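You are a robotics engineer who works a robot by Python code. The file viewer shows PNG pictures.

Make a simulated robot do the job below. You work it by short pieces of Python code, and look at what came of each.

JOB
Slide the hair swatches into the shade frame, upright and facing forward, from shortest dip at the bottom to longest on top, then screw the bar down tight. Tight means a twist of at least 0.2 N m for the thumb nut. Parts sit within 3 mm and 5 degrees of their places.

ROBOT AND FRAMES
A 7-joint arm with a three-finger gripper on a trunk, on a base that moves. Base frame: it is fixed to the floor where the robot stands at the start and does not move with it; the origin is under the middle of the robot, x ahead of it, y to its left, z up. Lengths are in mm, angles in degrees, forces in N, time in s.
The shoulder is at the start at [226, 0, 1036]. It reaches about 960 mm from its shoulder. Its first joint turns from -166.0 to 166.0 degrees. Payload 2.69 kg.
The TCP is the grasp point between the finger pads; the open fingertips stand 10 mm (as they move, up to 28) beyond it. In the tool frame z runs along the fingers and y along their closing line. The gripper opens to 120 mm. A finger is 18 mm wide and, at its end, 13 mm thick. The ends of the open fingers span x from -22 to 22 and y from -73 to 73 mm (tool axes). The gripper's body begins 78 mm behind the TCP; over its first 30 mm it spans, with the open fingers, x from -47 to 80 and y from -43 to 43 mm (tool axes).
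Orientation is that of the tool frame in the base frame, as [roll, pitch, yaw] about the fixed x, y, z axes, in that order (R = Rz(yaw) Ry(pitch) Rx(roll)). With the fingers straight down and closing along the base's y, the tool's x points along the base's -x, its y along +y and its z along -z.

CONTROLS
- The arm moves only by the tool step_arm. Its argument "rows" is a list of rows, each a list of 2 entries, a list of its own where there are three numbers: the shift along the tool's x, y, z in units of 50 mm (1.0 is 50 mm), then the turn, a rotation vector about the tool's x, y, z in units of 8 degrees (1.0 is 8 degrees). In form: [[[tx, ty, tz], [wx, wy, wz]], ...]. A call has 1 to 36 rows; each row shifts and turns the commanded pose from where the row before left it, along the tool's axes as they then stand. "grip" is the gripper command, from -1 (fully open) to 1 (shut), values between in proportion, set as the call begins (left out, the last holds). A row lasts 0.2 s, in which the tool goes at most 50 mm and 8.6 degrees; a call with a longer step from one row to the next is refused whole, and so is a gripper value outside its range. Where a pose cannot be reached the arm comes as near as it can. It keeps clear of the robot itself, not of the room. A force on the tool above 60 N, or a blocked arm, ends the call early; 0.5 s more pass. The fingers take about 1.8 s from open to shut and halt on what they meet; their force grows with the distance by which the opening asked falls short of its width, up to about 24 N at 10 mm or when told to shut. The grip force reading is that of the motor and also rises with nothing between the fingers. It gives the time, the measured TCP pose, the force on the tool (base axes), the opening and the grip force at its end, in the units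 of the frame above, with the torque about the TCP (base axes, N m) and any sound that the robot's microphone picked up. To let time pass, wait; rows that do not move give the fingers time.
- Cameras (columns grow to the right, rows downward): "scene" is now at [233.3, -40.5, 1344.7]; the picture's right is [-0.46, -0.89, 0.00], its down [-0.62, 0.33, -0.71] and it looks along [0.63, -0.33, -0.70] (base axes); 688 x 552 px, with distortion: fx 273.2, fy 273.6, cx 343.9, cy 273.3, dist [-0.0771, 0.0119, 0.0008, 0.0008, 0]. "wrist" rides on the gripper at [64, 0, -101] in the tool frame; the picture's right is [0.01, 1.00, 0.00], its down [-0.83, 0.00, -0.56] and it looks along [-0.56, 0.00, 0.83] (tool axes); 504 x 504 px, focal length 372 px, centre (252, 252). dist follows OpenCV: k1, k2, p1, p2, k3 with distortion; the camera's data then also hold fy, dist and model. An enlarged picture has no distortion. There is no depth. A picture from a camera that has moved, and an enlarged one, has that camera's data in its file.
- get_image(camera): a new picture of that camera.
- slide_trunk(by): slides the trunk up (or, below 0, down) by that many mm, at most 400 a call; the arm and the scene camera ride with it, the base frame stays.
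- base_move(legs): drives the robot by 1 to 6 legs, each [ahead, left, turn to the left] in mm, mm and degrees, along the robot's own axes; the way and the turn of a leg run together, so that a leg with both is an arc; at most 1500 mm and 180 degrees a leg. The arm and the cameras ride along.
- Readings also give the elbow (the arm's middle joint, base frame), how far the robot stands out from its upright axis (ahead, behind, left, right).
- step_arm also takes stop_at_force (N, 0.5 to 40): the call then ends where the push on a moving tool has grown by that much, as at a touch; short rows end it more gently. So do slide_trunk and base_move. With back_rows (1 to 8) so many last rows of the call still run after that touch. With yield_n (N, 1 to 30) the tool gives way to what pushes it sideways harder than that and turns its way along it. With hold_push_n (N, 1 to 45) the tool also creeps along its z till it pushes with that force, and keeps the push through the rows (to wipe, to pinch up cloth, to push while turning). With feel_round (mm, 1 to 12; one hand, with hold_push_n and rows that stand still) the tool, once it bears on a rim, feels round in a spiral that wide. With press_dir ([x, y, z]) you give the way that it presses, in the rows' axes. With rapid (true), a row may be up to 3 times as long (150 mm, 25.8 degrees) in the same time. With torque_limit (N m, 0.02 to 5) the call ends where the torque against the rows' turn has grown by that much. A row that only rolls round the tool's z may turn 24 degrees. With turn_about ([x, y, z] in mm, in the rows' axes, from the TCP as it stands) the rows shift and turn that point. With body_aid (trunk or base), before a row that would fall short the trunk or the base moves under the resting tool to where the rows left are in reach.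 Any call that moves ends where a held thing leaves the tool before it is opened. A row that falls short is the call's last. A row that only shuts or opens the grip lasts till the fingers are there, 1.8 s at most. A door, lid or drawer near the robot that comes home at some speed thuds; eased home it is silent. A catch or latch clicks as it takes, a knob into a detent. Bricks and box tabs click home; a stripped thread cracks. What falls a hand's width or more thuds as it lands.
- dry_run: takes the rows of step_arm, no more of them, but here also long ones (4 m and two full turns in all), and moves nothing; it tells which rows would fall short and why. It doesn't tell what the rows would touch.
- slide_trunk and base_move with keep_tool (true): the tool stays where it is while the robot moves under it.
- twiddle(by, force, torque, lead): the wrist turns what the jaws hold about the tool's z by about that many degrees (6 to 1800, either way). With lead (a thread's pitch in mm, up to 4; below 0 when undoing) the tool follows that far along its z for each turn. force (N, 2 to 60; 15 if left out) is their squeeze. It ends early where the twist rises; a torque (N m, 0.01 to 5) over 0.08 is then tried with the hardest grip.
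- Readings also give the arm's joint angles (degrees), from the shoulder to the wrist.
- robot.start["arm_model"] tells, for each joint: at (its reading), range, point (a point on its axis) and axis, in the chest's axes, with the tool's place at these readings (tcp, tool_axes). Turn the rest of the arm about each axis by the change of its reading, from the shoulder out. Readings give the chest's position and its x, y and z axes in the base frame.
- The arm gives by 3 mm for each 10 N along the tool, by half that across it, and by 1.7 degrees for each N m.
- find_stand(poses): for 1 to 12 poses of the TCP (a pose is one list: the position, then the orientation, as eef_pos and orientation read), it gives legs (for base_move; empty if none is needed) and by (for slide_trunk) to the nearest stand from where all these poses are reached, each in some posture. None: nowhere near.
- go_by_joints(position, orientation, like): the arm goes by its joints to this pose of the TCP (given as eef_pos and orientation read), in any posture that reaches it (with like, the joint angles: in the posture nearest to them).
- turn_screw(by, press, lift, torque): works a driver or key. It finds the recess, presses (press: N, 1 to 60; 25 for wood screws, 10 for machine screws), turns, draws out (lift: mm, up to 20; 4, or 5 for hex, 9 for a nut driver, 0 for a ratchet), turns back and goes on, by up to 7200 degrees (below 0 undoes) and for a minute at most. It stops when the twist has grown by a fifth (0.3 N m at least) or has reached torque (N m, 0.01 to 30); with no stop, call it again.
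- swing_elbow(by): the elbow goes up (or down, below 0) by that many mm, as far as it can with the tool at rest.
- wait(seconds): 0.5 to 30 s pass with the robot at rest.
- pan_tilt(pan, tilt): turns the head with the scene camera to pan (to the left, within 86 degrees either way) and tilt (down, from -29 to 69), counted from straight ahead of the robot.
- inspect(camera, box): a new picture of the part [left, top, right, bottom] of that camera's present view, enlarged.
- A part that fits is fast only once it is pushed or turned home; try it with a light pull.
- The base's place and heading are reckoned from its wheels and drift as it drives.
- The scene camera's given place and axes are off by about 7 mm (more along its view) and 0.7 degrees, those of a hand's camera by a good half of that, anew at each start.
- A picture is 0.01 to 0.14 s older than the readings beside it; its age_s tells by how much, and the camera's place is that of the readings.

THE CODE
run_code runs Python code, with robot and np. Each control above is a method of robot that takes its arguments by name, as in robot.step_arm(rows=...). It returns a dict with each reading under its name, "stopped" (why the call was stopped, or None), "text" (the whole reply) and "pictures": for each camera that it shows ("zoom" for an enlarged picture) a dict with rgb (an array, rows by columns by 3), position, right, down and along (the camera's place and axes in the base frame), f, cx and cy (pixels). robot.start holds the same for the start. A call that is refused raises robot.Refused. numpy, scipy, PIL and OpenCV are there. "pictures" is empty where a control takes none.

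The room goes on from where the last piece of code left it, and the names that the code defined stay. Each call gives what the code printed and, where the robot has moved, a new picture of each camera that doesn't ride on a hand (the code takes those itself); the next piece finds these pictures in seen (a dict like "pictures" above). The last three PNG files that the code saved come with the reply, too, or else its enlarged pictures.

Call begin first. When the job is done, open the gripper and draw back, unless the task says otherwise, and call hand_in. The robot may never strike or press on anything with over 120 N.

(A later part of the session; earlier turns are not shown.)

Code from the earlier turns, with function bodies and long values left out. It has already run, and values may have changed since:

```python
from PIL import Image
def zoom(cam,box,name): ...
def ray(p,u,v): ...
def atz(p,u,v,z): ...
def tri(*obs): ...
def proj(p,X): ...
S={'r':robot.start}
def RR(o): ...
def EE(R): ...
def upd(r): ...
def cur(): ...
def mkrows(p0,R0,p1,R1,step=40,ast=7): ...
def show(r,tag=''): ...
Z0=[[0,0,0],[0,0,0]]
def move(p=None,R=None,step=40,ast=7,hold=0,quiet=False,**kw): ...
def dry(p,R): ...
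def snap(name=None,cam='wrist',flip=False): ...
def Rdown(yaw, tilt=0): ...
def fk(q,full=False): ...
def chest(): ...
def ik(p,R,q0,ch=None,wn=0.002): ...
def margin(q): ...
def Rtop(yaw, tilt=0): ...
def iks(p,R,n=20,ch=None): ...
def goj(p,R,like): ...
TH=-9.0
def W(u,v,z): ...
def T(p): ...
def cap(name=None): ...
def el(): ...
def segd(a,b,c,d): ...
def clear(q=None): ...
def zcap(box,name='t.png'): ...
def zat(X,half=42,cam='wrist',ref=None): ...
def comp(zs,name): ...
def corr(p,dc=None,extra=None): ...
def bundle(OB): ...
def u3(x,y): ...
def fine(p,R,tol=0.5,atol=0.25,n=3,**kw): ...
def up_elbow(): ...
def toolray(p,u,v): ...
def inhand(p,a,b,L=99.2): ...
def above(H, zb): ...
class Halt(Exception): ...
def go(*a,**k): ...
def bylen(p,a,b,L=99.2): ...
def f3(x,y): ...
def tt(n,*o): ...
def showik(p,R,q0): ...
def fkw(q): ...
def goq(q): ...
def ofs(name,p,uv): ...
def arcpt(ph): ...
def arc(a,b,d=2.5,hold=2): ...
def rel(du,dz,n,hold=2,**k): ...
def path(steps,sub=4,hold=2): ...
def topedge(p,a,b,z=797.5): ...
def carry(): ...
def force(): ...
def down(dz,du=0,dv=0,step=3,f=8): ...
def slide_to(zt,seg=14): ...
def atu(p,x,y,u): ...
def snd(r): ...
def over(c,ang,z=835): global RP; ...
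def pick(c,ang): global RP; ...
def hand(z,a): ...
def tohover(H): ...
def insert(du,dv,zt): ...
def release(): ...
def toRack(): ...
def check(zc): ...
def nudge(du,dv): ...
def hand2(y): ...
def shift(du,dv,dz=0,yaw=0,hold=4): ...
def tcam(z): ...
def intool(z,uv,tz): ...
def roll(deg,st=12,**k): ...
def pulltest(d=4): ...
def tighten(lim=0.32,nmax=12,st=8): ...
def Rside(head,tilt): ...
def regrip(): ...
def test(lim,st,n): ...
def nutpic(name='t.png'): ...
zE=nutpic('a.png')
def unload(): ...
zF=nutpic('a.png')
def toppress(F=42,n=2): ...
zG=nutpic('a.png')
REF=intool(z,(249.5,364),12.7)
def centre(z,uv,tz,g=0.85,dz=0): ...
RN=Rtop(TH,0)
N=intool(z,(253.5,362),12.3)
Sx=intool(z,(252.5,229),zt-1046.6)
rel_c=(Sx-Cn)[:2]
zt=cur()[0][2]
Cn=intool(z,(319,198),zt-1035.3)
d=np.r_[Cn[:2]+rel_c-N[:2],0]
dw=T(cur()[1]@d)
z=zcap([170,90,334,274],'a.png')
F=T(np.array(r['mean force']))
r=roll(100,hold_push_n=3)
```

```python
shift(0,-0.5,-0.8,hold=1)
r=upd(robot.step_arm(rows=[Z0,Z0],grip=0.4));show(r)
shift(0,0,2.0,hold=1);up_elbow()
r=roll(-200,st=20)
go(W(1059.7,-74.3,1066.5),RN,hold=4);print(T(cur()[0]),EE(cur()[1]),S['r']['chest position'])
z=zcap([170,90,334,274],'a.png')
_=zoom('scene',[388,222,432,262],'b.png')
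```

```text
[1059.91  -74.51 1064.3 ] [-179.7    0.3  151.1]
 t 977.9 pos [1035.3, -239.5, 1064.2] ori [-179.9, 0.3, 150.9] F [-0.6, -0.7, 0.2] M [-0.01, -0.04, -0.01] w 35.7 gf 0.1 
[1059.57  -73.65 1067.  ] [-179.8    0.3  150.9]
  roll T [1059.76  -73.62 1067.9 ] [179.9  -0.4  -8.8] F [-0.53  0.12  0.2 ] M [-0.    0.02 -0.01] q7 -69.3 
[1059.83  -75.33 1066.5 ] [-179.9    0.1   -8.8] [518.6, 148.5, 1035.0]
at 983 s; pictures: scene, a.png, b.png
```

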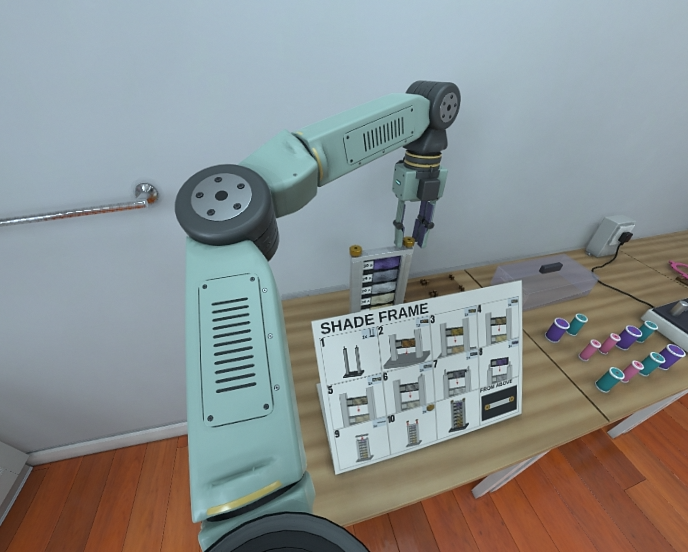

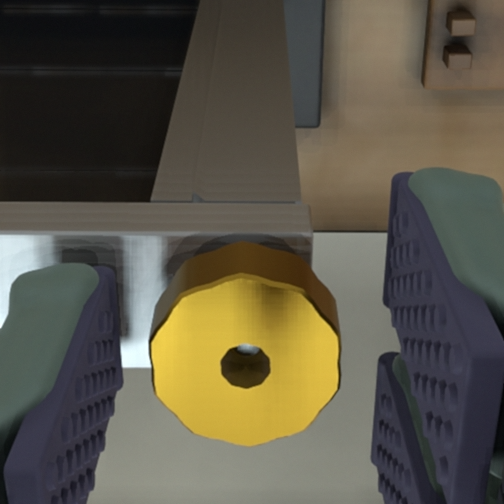

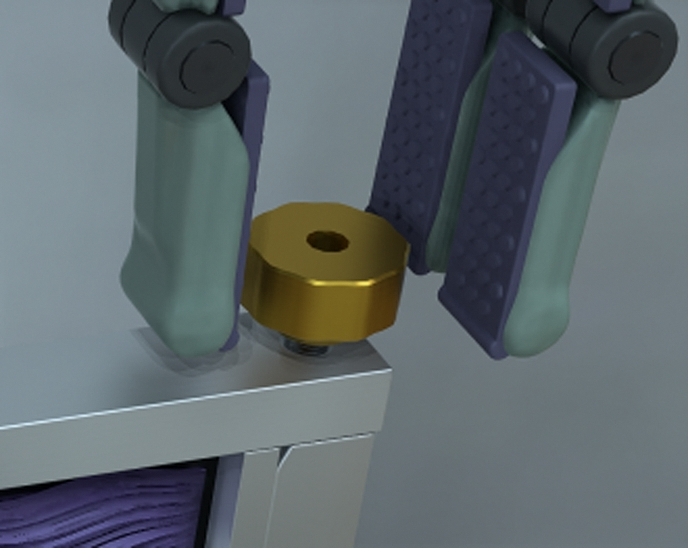

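```python
centre(z,(245.5,367),13.3)
r=upd(robot.twiddle(by=1800,force=15,torque=0.3,lead=1.0));show(r);print(r['fingers rolled'],r['strokes']);snd(r);el()
_=zoom('scene',[388,222,432,262],'b.png')
```

```text
nut in tool [-0.58 -0.37 13.3 ] move [-0.78  0.52  0.  ]
[1058.06  -75.61 1066.1 ] [-179.9    0.    -8.8]
 t 1042.8 pos [1034.7, -239.8, 1062.5] ori [-179.9, -0.4, 130.6] F [-0.2, -0.2, 0.6] M [0.0, 0.04, 0.03] w 38.2 gf 0.2 
1120.0 7
q [-7.2, 108.5, 72.4, 73.7, 75.9, 111.5, 147.7] elbow [ 928.53  231.4  1159.7 ]
at 1043 s; pictures: scene, b.png
```

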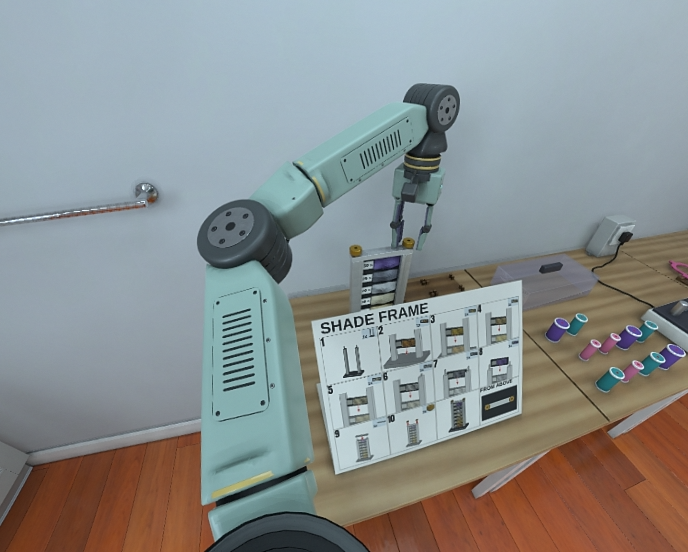

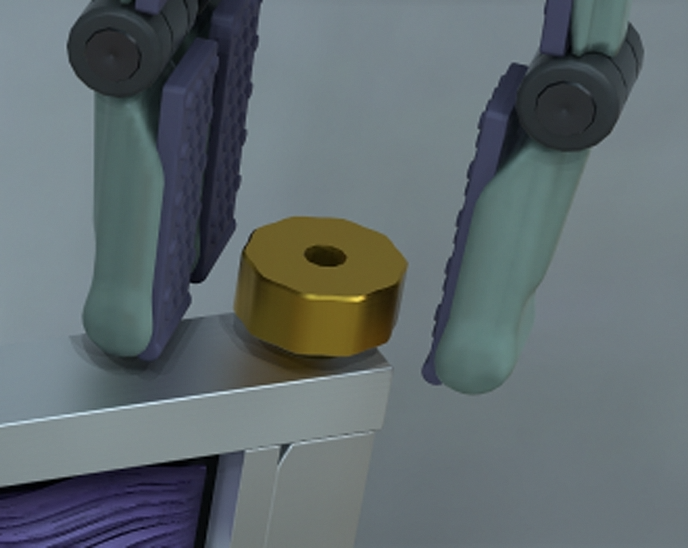

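```python
up_elbow()
r=roll(-220,st=20)
go(W(1059.5,-74.5,1063.3),RN,hold=4);print(T(cur()[0]),EE(cur()[1]))
z=zcap([170,90,334,274],'a.png')
```

```text
roll T [1058.27  -75.68 1063.7 ] [179.9   0.2  -9.2] F [0.49 0.08 0.7 ] M [ 0.02 -0.04 -0.04] q7 -69.0 
[1061.41  -73.16 1060.8 ] [179.8   0.2  -9.4]
at 1048 s; pictures: scene, a.png
```

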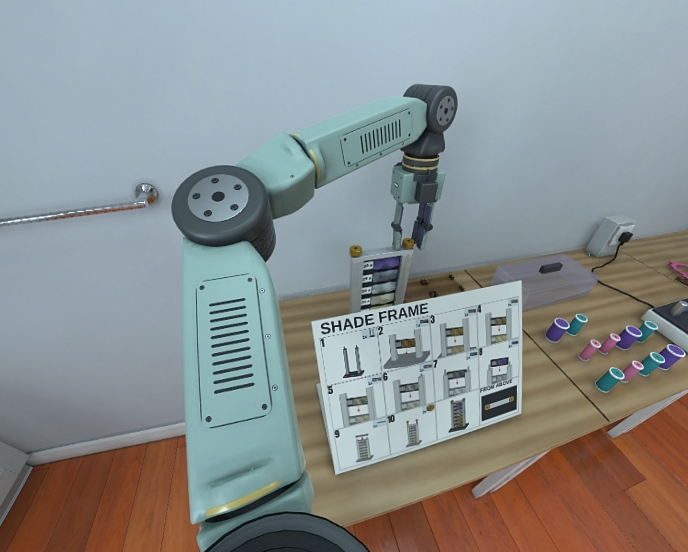

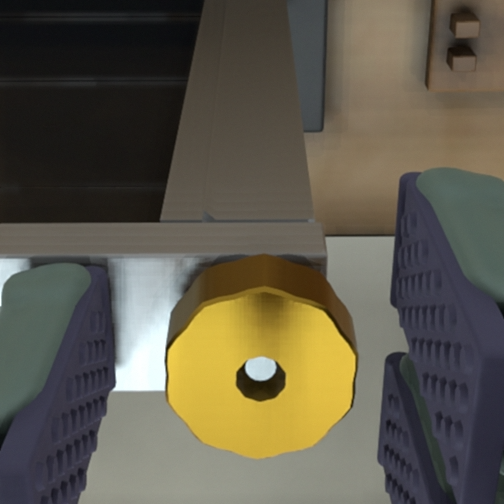

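```python
centre(z,(261,379),11.0,dz=1.5)
r=upd(robot.twiddle(by=720,force=20,torque=0.3,lead=1.0));show(r);print(r['fingers rolled'],r['strokes']);snd(r);el()
_=zoom('scene',[388,222,432,262],'b.png')
z=zcap([170,90,334,274],'a.png')
```

```text
nut in tool [-1.01  1.62 11.  ] move [-1.23 -1.47  0.01]
[1058.24  -74.88 1063.4 ] [179.8   0.2  -9.4]
 t 1064.7 pos [1034.0, -239.9, 1062.9] ori [179.9, -0.1, 179.7] F [0.4, -0.3, -0.1] M [0.0, 0.0, 0.01] w 38.2 gf 0.1 STOP:it turns too hard, or the strokes slip, at about 0.23 N m
149.0 3
q [-7.0, 108.0, 71.7, 73.8, 76.6, 111.9, 98.4] elbow [ 927.78  230.37 1156.5 ]
at 1065 s; pictures: scene, b.png, a.png
```

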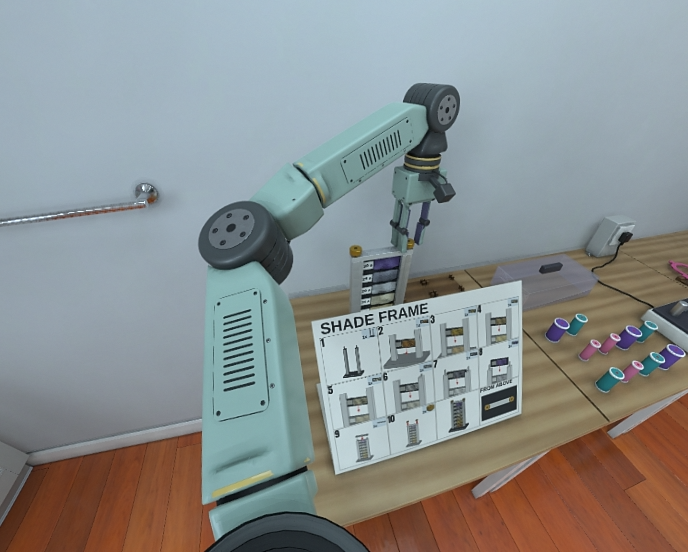

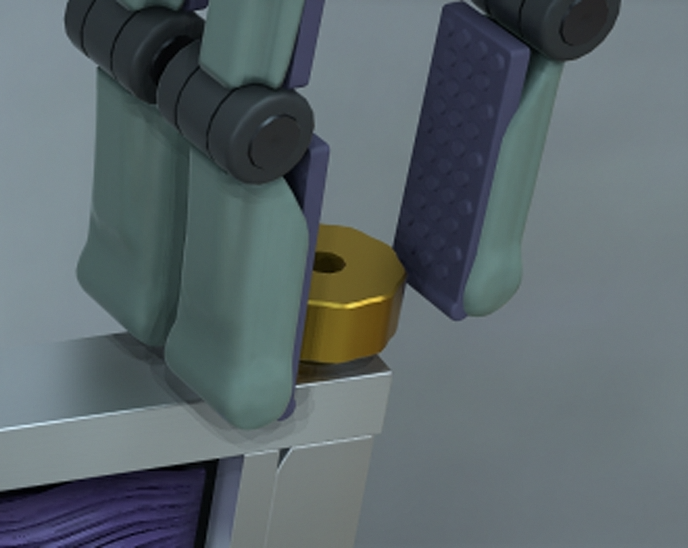

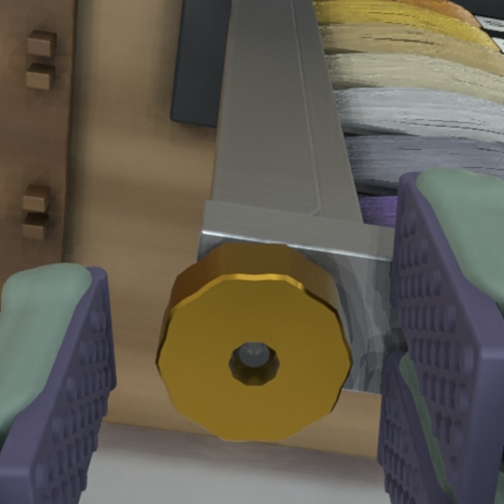

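```python
up_elbow()
r=roll(-171,st=20)
go(W(1059.3,-74.7,1063.3),RN,hold=4);print(T(cur()[0]),EE(cur()[1]))
z0_=zcap([170,90,334,274],'a.png')
```

```text
roll T [1059.68  -76.27 1062.  ] [179.8  -0.1  -9.1] F [ 0.41 -0.64 -0.7 ] M [-0.02 -0.03  0.01] q7 -69.2 
[1058.3   -73.96 1063.7 ] [-179.9    0.4   -9. ]
at 1069 s; pictures: scene, a.png
```

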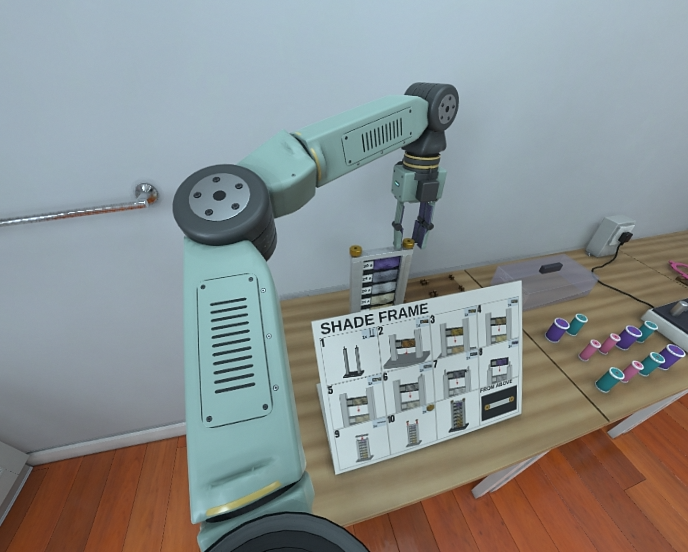

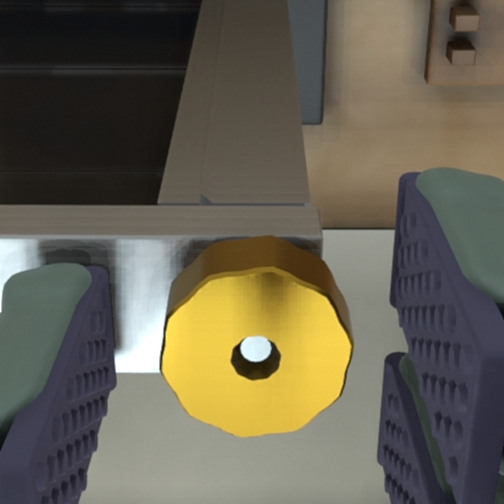

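```python
def nutang(z,c):
    im=z['rgb'].astype(int);m=((im[...,0]-im[...,2])>70)&(im[...,0]>110)
    q=tcam(z);zt=z['tcp'][2]-1050.3;C=atz(q,*c,zt)
    th=np.radians(np.arange(100,260,1.0));rs=np.arange(10,16,0.03);rad=[]
    for t in th:
        P=C+np.outer(rs,[np.cos(t),np.sin(t),0]);uv=np.array([proj(q,x) for x in P]).round().astype(int).clip(0,503)
        k=m[uv[:,1],uv[:,0]];rad.append(rs[np.nonzero(k)[0].max()] if k.any() else np.nan)
    rad=np.array(rad);ok=np.isfinite(rad);t=th[ok]
    A=np.c_[np.ones_like(t),np.cos(t),np.sin(t),np.cos(10*t),np.sin(10*t)];x=np.linalg.lstsq(A,rad[ok],rcond=None)[0]
    a=np.degrees(np.arctan2(x[4],x[3]))/10
    return round((a-(EE(z['R'])[2]))%36,1),round(float(np.hypot(x[3],x[4])),2)
print('left nut',nutang(zE,(250.5,258)),nutang(zF,(253,267)),nutang(zG,(249,261)))
print('right',nutang(z0_,(256,357)))
centre(z0_,(256,357),13.3)
def strokes(n,deg=12,st=3):
    for i in range(n):
        upd(robot.step_arm(rows=[Z0,Z0],grip=1))
        r=upd(robot.step_arm(rows=[[[0,0,0],[0,0,st/8]]]*int(deg/st)));m=r['moment'][2];snd(r);F=r['contact_force'];w=r['grip_width']
        upd(robot.step_arm(rows=[Z0],grip=0.4))
        upd(robot.step_arm(rows=[[[0,0,0],[0,0,-deg/2/8]]]*2+[Z0]*2))
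        z=zcap([170,90,334,274],'a.png');print(i,'Mz',m,'F',F,'w',w,'angle',nutang(z,(250,363)))
    return z
z=strokes(6)
```

```text
left nut (np.float64(17.5), 0.26) (np.float64(17.1), 0.26) (np.float64(17.6), 0.26)
right (np.float64(18.7), 0.25)
nut in tool [ 0.9   0.97 13.3 ] move [ 0.69 -0.83 -0.01]
[1058.28  -73.86 1063.7 ] [-179.9    0.4   -9. ]
0 Mz 0.06 F [0.8, -1.0, 0.2] w 24.8 angle (np.float64(19.7), 0.21)
1 Mz 0.18 F [-0.6, -1.2, 0.1] w 24.8 angle (np.float64(21.8), 0.24)
2 Mz 0.2 F [1.9, -1.8, -0.4] w 24.8 angle (np.float64(22.6), 0.23)
3 Mz 0.18 F [2.0, -1.3, 0.7] w 24.6 angle (np.float64(20.9), 0.22)
4 Mz 0.22 F [2.8, -3.1, 1.0] w 24.8 angle (np.float64(25.0), 0.25)
5 Mz 0.2 F [1.2, -1.0, 0.0] w 24.7 angle (np.float64(24.1), 0.23)
at 1094 s; pictures: scene, a.png
```

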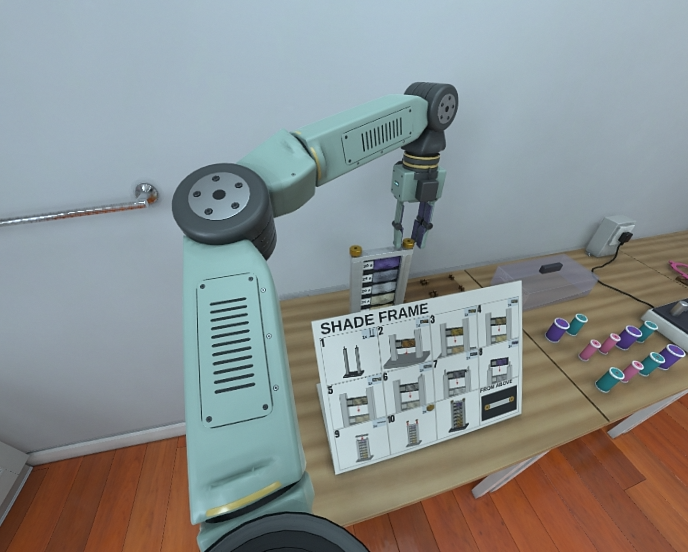

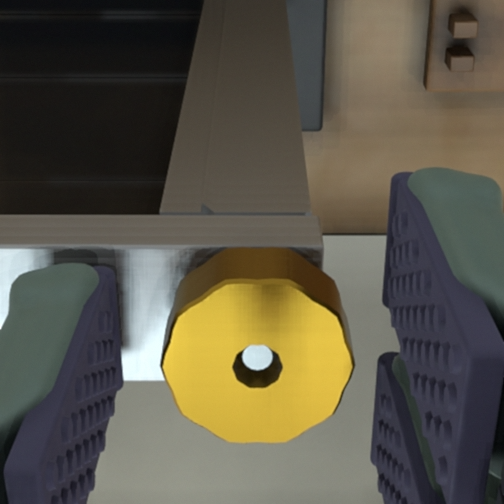

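```python
def nutang(z,c):
    im=z['rgb'].astype(int);m=((im[...,0]-im[...,2])>70)&(im[...,0]>110)
    q=tcam(z);zt=z['tcp'][2]-1050.3;C=atz(q,*c,zt)
    th=np.radians(np.arange(98,262,1.5));rs=np.arange(8,18,0.04)
    for it in range(4):
        rad=[]
        for t in th:
            P=C+np.outer(rs,[np.cos(t),np.sin(t),0]);d=P-q['position'];w=d@q['along']
            uv=np.c_[q['cx']+q['f']*(d@q['right'])/w,q['cy']+q['f']*(d@q['down'])/w].round().astype(int).clip(0,503)
            k=m[uv[:,1],uv[:,0]];rad.append(rs[np.nonzero(k)[0].max()] if k.any() else np.nan)
        rad=np.array(rad);ok=np.isfinite(rad);t=th[ok]
        A=np.c_[np.ones_like(t),np.cos(t),np.sin(t),np.cos(10*t),np.sin(10*t)];x=np.linalg.lstsq(A,rad[ok],rcond=None)[0]
        C=C+[x[1],x[2],0]
    a=np.degrees(np.arctan2(x[4],x[3]))/10
    z['nut']=C
    return round(float((a-(EE(z['R'])[2]))%36),1),C[:2].round(1).tolist()
print(nutang(z0_,(256,357)),nutang(z,(257,366)),nutang(zG,(249,261)))
centre(z,(257,366),12.8)
z=strokes(8,deg=24,st=3)
```

```text
(18.3, [0.8, 0.9]) (26.6, [-0.3, 1.1]) (17.1, [0.5, 0.1])
nut in tool [-0.14  1.11 12.8 ] move [-0.35 -0.96  0.  ]
[1059.94  -76.02 1065.8 ] [180.    0.1  -9.2]
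0 Mz 0.21 F [-0.1, 2.0, 0.7] w 24.8 angle (32.5, [-0.7, -0.7])
1 Mz 0.25 F [0.4, 2.5, 0.5] w 24.9 angle (34.2, [-0.1, -0.6])
2 Mz 0.15 F [2.5, -1.2, -0.2] w 24.9 angle (35.5, [-0.4, -0.3])
3 Mz 0.18 F [3.0, 1.3, -1.2] w 24.8 angle (0.9, [-0.4, -0.9])
4 Mz 0.14 F [0.4, 2.4, 0.8] w 24.7 angle (2.3, [-0.1, -0.5])
5 Mz 0.16 F [1.7, 3.4, -0.4] w 24.5 angle (3.5, [0.8, -1.2])
6 Mz 0.17 F [1.3, 2.5, 0.3] w 24.7 angle (4.9, [0.0, -0.3])
7 Mz 0.15 F [0.4, 3.4, 0.4] w 24.7 angle (6.3, [-0.0, -0.7])
at 1132 s; pictures: scene, a.png
```

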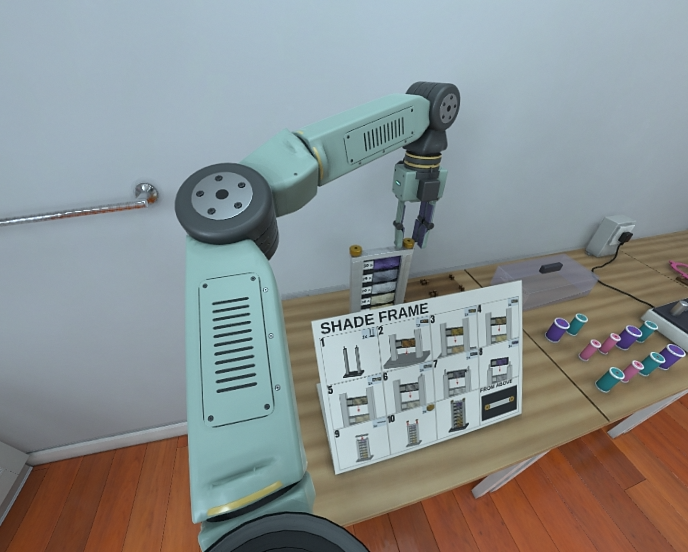

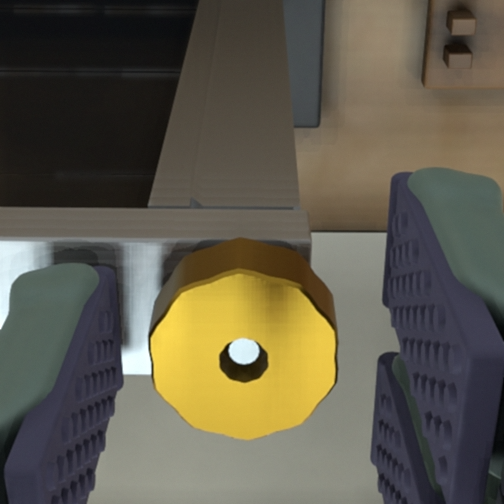

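```python
p0,R0=cur();go(p0+[0,0,20],R0,step=8);up_elbow()
go(W(1059.5,-74.7,1084),RN,hold=4)
def nutpic2(v,name='t.png'):
    p=snap();z=zat(W(1060,v,1050),42,ref=p);Image.fromarray(z['rgb']).save(name);a=nutang(z,(252,258));print('angle',a);return z
zH=nutpic2(-74.5)
d=zH['nut']-REF;dw=T(cur()[1]@np.array([d[0],d[1],0]));shift(dw[0]*0.85,dw[1]*0.85,0,hold=2)
toppress(F=42,n=3)
go(W(1059.5,-74.7,1084),RN,hold=4)
zI=nutpic2(-74.5);comp([zH,zI],'a.png')
```

```text
angle (6.1, [-0.1, -0.5])
[1058.16  -74.38 1084.4 ] [180.   -0.2  -9.1]
  down T [1059.69  -74.44 1073.5 ] F [-0.77 -0.22  1.  ] M [ 0.02  0.   -0.03] stopped in row 13: the force on the tool changed by as much as was asked; the commanded pose now lies on the row's line, as far along as the tool got
 t 1140.3 pos [1033.1, -238.6, 1073.1] ori [179.5, -0.9, -8.9] F [3.9, -1.4, 40.7] M [0.03, -0.06, 0.01] w 15.9 gf 1.3 
 t 1141.3 pos [1032.6, -238.2, 1073.7] ori [179.5, -0.8, -17.5] F [3.2, 0.3, 41.1] M [0.12, -0.08, 0.21] w 14.5 gf 0.0 
 t 1142.2 pos [1031.9, -238.2, 1073.2] ori [180.0, -1.0, -26.4] F [1.7, 1.2, 41.1] M [0.09, -0.08, 0.26] w 14.4 gf 0.1 
 t 1143.2 pos [1031.4, -238.1, 1074.2] ori [-179.7, -1.2, -35.3] F [-2.2, 3.4, 43.4] M [0.25, -0.12, 0.28] w 14.4 gf 0.1 
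 t 1145.0 pos [1034.4, -239.2, 1081.7] ori [-179.9, -0.1, -35.9] F [-0.2, -0.4, 0.5] M [-0.02, 0.01, -0.01] w 14.8 gf 0.0 
angle (6.5, [-0.0, -0.3])
at 1148 s; pictures: scene, c.png, t.png, a.png
```

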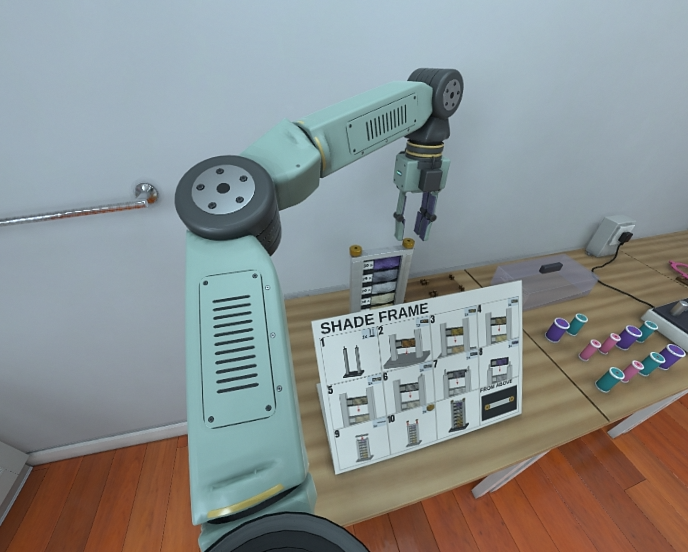

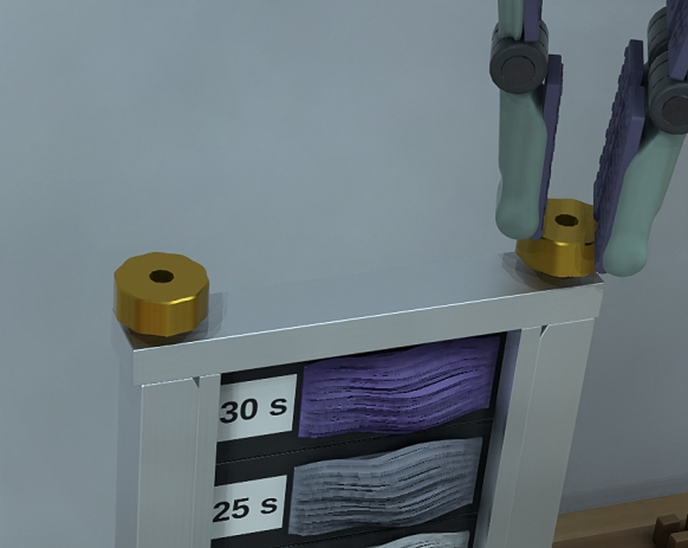

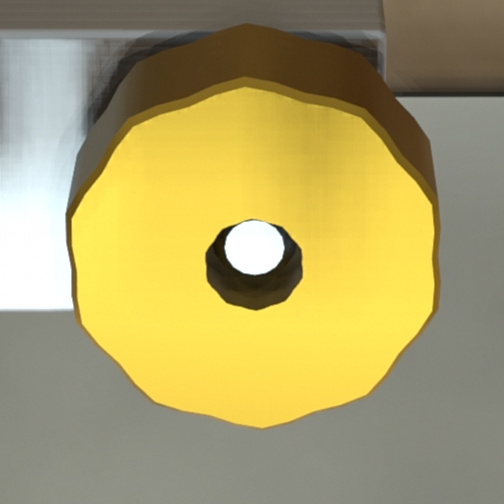

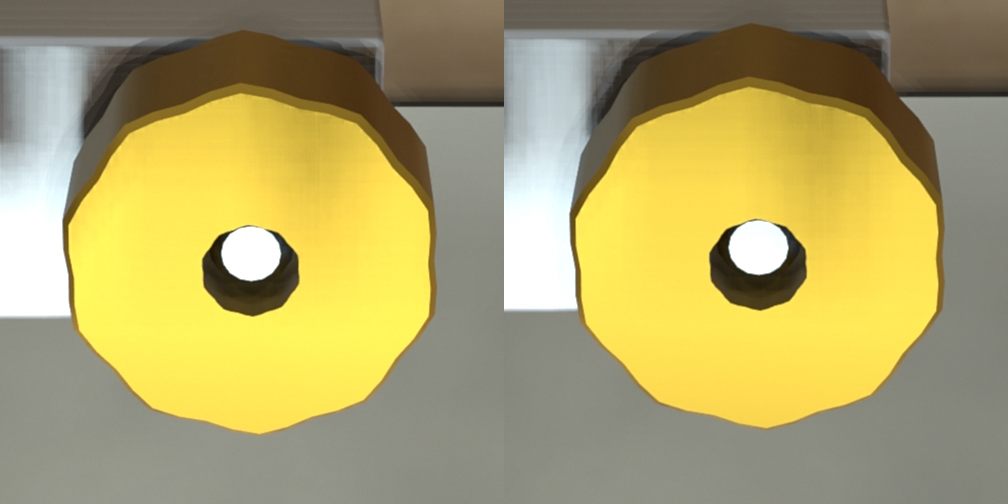

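```python
go(W(1060,-74,1095),RN)
go(W(1060,43.3,1095),RN,step=25,hold=1);up_elbow()
go(W(1060,43.3,1084),RN,hold=4)
zJ=nutpic2(43.3)
d=zJ['nut']-REF;dw=T(cur()[1]@np.array([d[0],d[1],0]))
r=down(cur()[0][2]-1063.5,dw[0]*0.85,dw[1]*0.85,step=4,f=4)
z=zcap([170,90,334,274],'a.png');print(nutang(z,(250,363)))
d=z['nut']-REF;dw=T(cur()[1]@np.array([d[0],d[1],0]));shift(dw[0]*0.7,dw[1]*0.7,0,hold=2)
z=strokes(4,deg=24,st=3)
```

```text
angle (17.1, [0.6, 0.8])
  down T [1062.1   44.6 1064.8] F [-0.23  0.17  0.3 ] M [-0.03  0.01  0.05] 
(17.0, [-0.9, 0.6])
[1060.31   42.49 1063.6 ] [-179.8    0.3   -9.3]
0 Mz 0.15 F [0.4, -0.5, -0.8] w 24.6 angle (18.3, [-0.2, 0.4])
1 Mz 0.18 F [-0.5, 1.2, 0.8] w 24.7 angle (19.6, [0.4, -0.1])
2 Mz 0.13 F [2.0, -0.5, -0.1] w 24.9 angle (20.7, [0.8, -0.1])
3 Mz 0.2 F [3.0, 1.0, 0.3] w 24.8 angle (22.1, [-0.1, -0.2])
at 1172 s; pictures: scene, t.png, a.png
```

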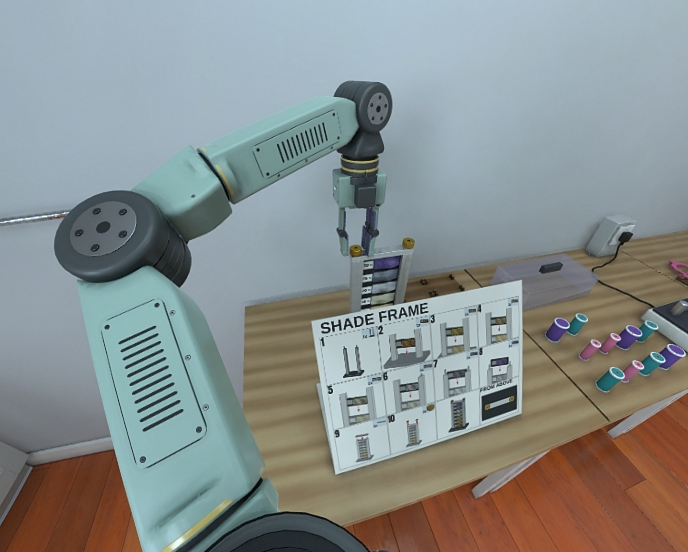

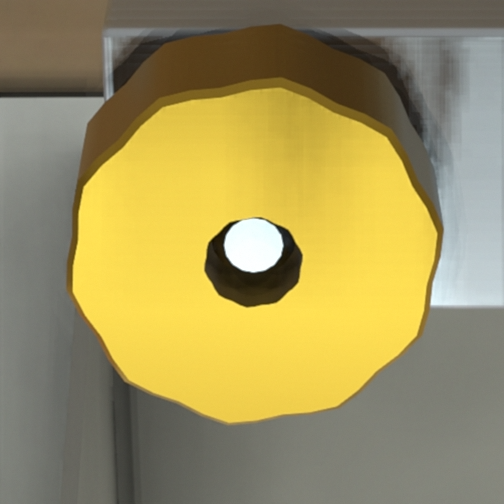

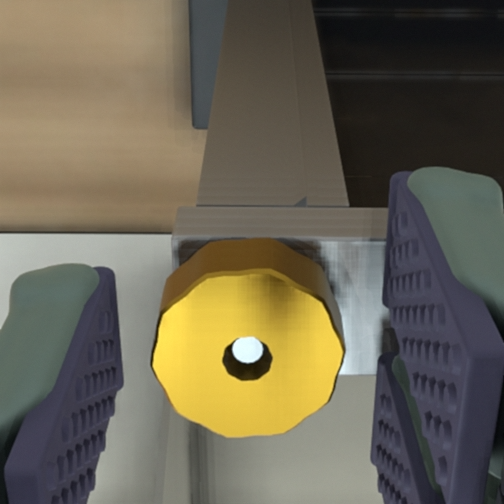

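```python
p0,R0=cur();go(np.r_[p0[:2],1105],R0,step=10);up_elbow()
go(W(1020,10,1105),Rtop(TH-90,0),grip=-1)
go(W(990,-16,1100),Rtop(TH-180,0),hold=3);el()
p=snap();Image.fromarray(p['rgb'][::-1,::-1]).save('a.png')
z=robot.inspect(camera='wrist',box=[130,90,374,334])['pictures']['zoom'];Image.fromarray(z['rgb'][::-1,::-1]).save('b.png')
z=zat(W(1058,-16,830),55,ref=p);Image.fromarray(z['rgb'][::-1,::-1]).save('c.png')
```

```text
q [-19.8, 113.0, 66.0, 90.0, 65.0, 111.9, 99.5] elbow [ 904.7   303.87 1187.4 ]
at 1180 s; pictures: scene, a.png, b.png, c.png
```

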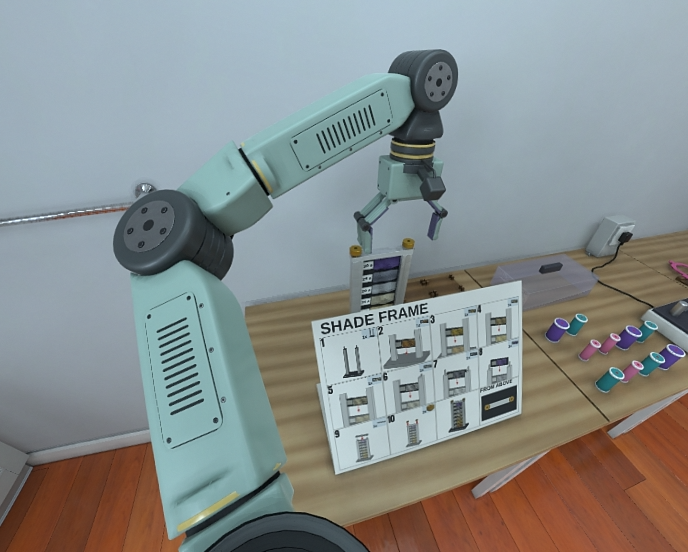

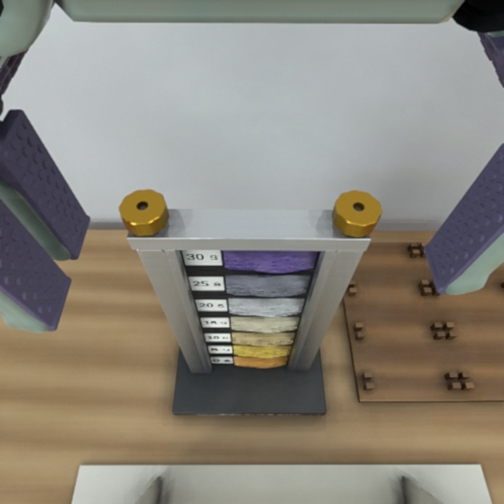

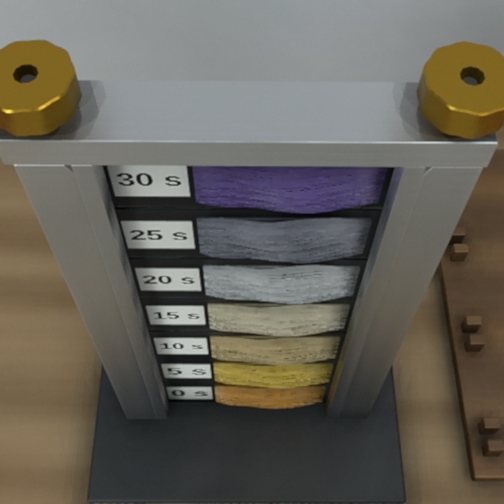

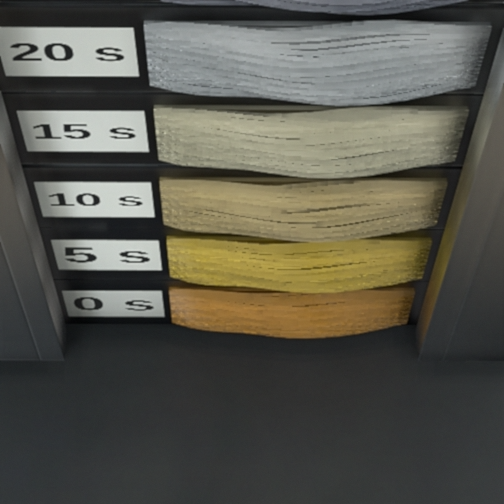

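```python
go(W(1020,60,1110),Rtop(TH-90,0))
go(W(1060,180,1110),Rtop(TH,5))
go(W(1070,225,1190),Rtop(TH,30),hold=1)
r=upd(robot.base_move(legs=[[-300,0,0]]));show(r)
r=upd(robot.wait(seconds=2));show(r);snd(r)
_=zoom('scene',[250,170,520,400],'a.png')
```

```text
t 1189.2 pos [791.5, 100.3, 1191.5] ori [-179.7, -29.9, -9.2] F [0.1, 0.7, 0.0] M [-0.03, -0.04, 0.0] w 120.0 gf 0.1 
 t 1191.2 pos [791.2, 100.3, 1191.4] ori [-179.7, -29.9, -9.2] F [0.1, -0.2, 1.3] M [0.02, 0.01, 0.02] w 120.0 gf 0.1
at 1191 s; pictures: scene, a.png
```

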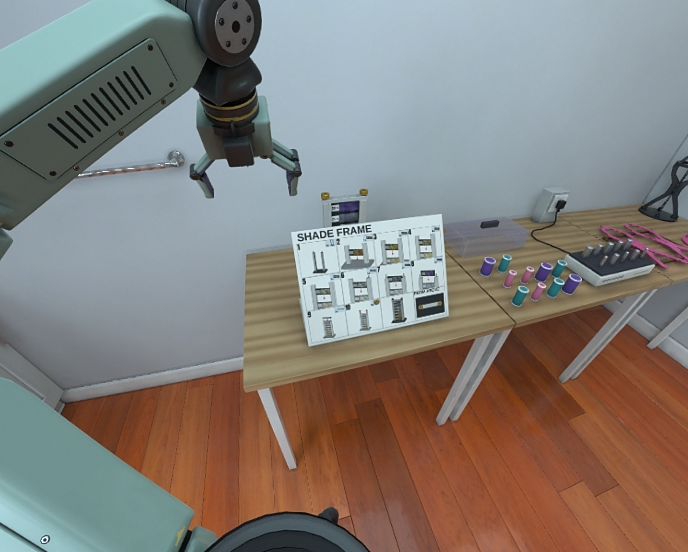

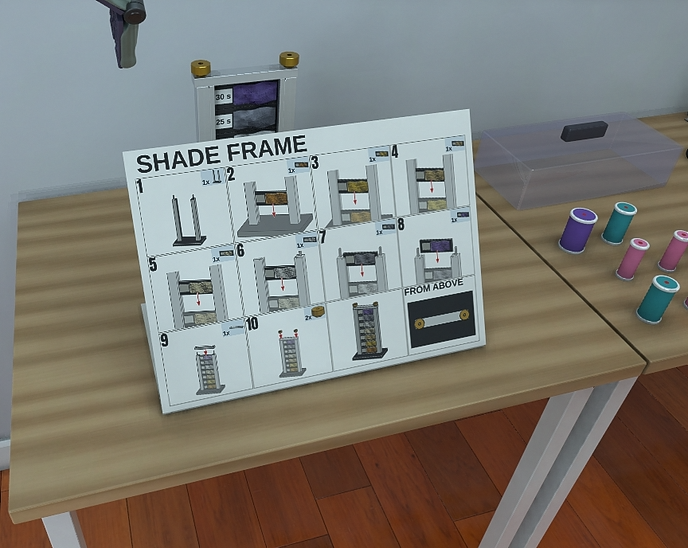

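Request:
hand_in()

```text
Handed in.
```

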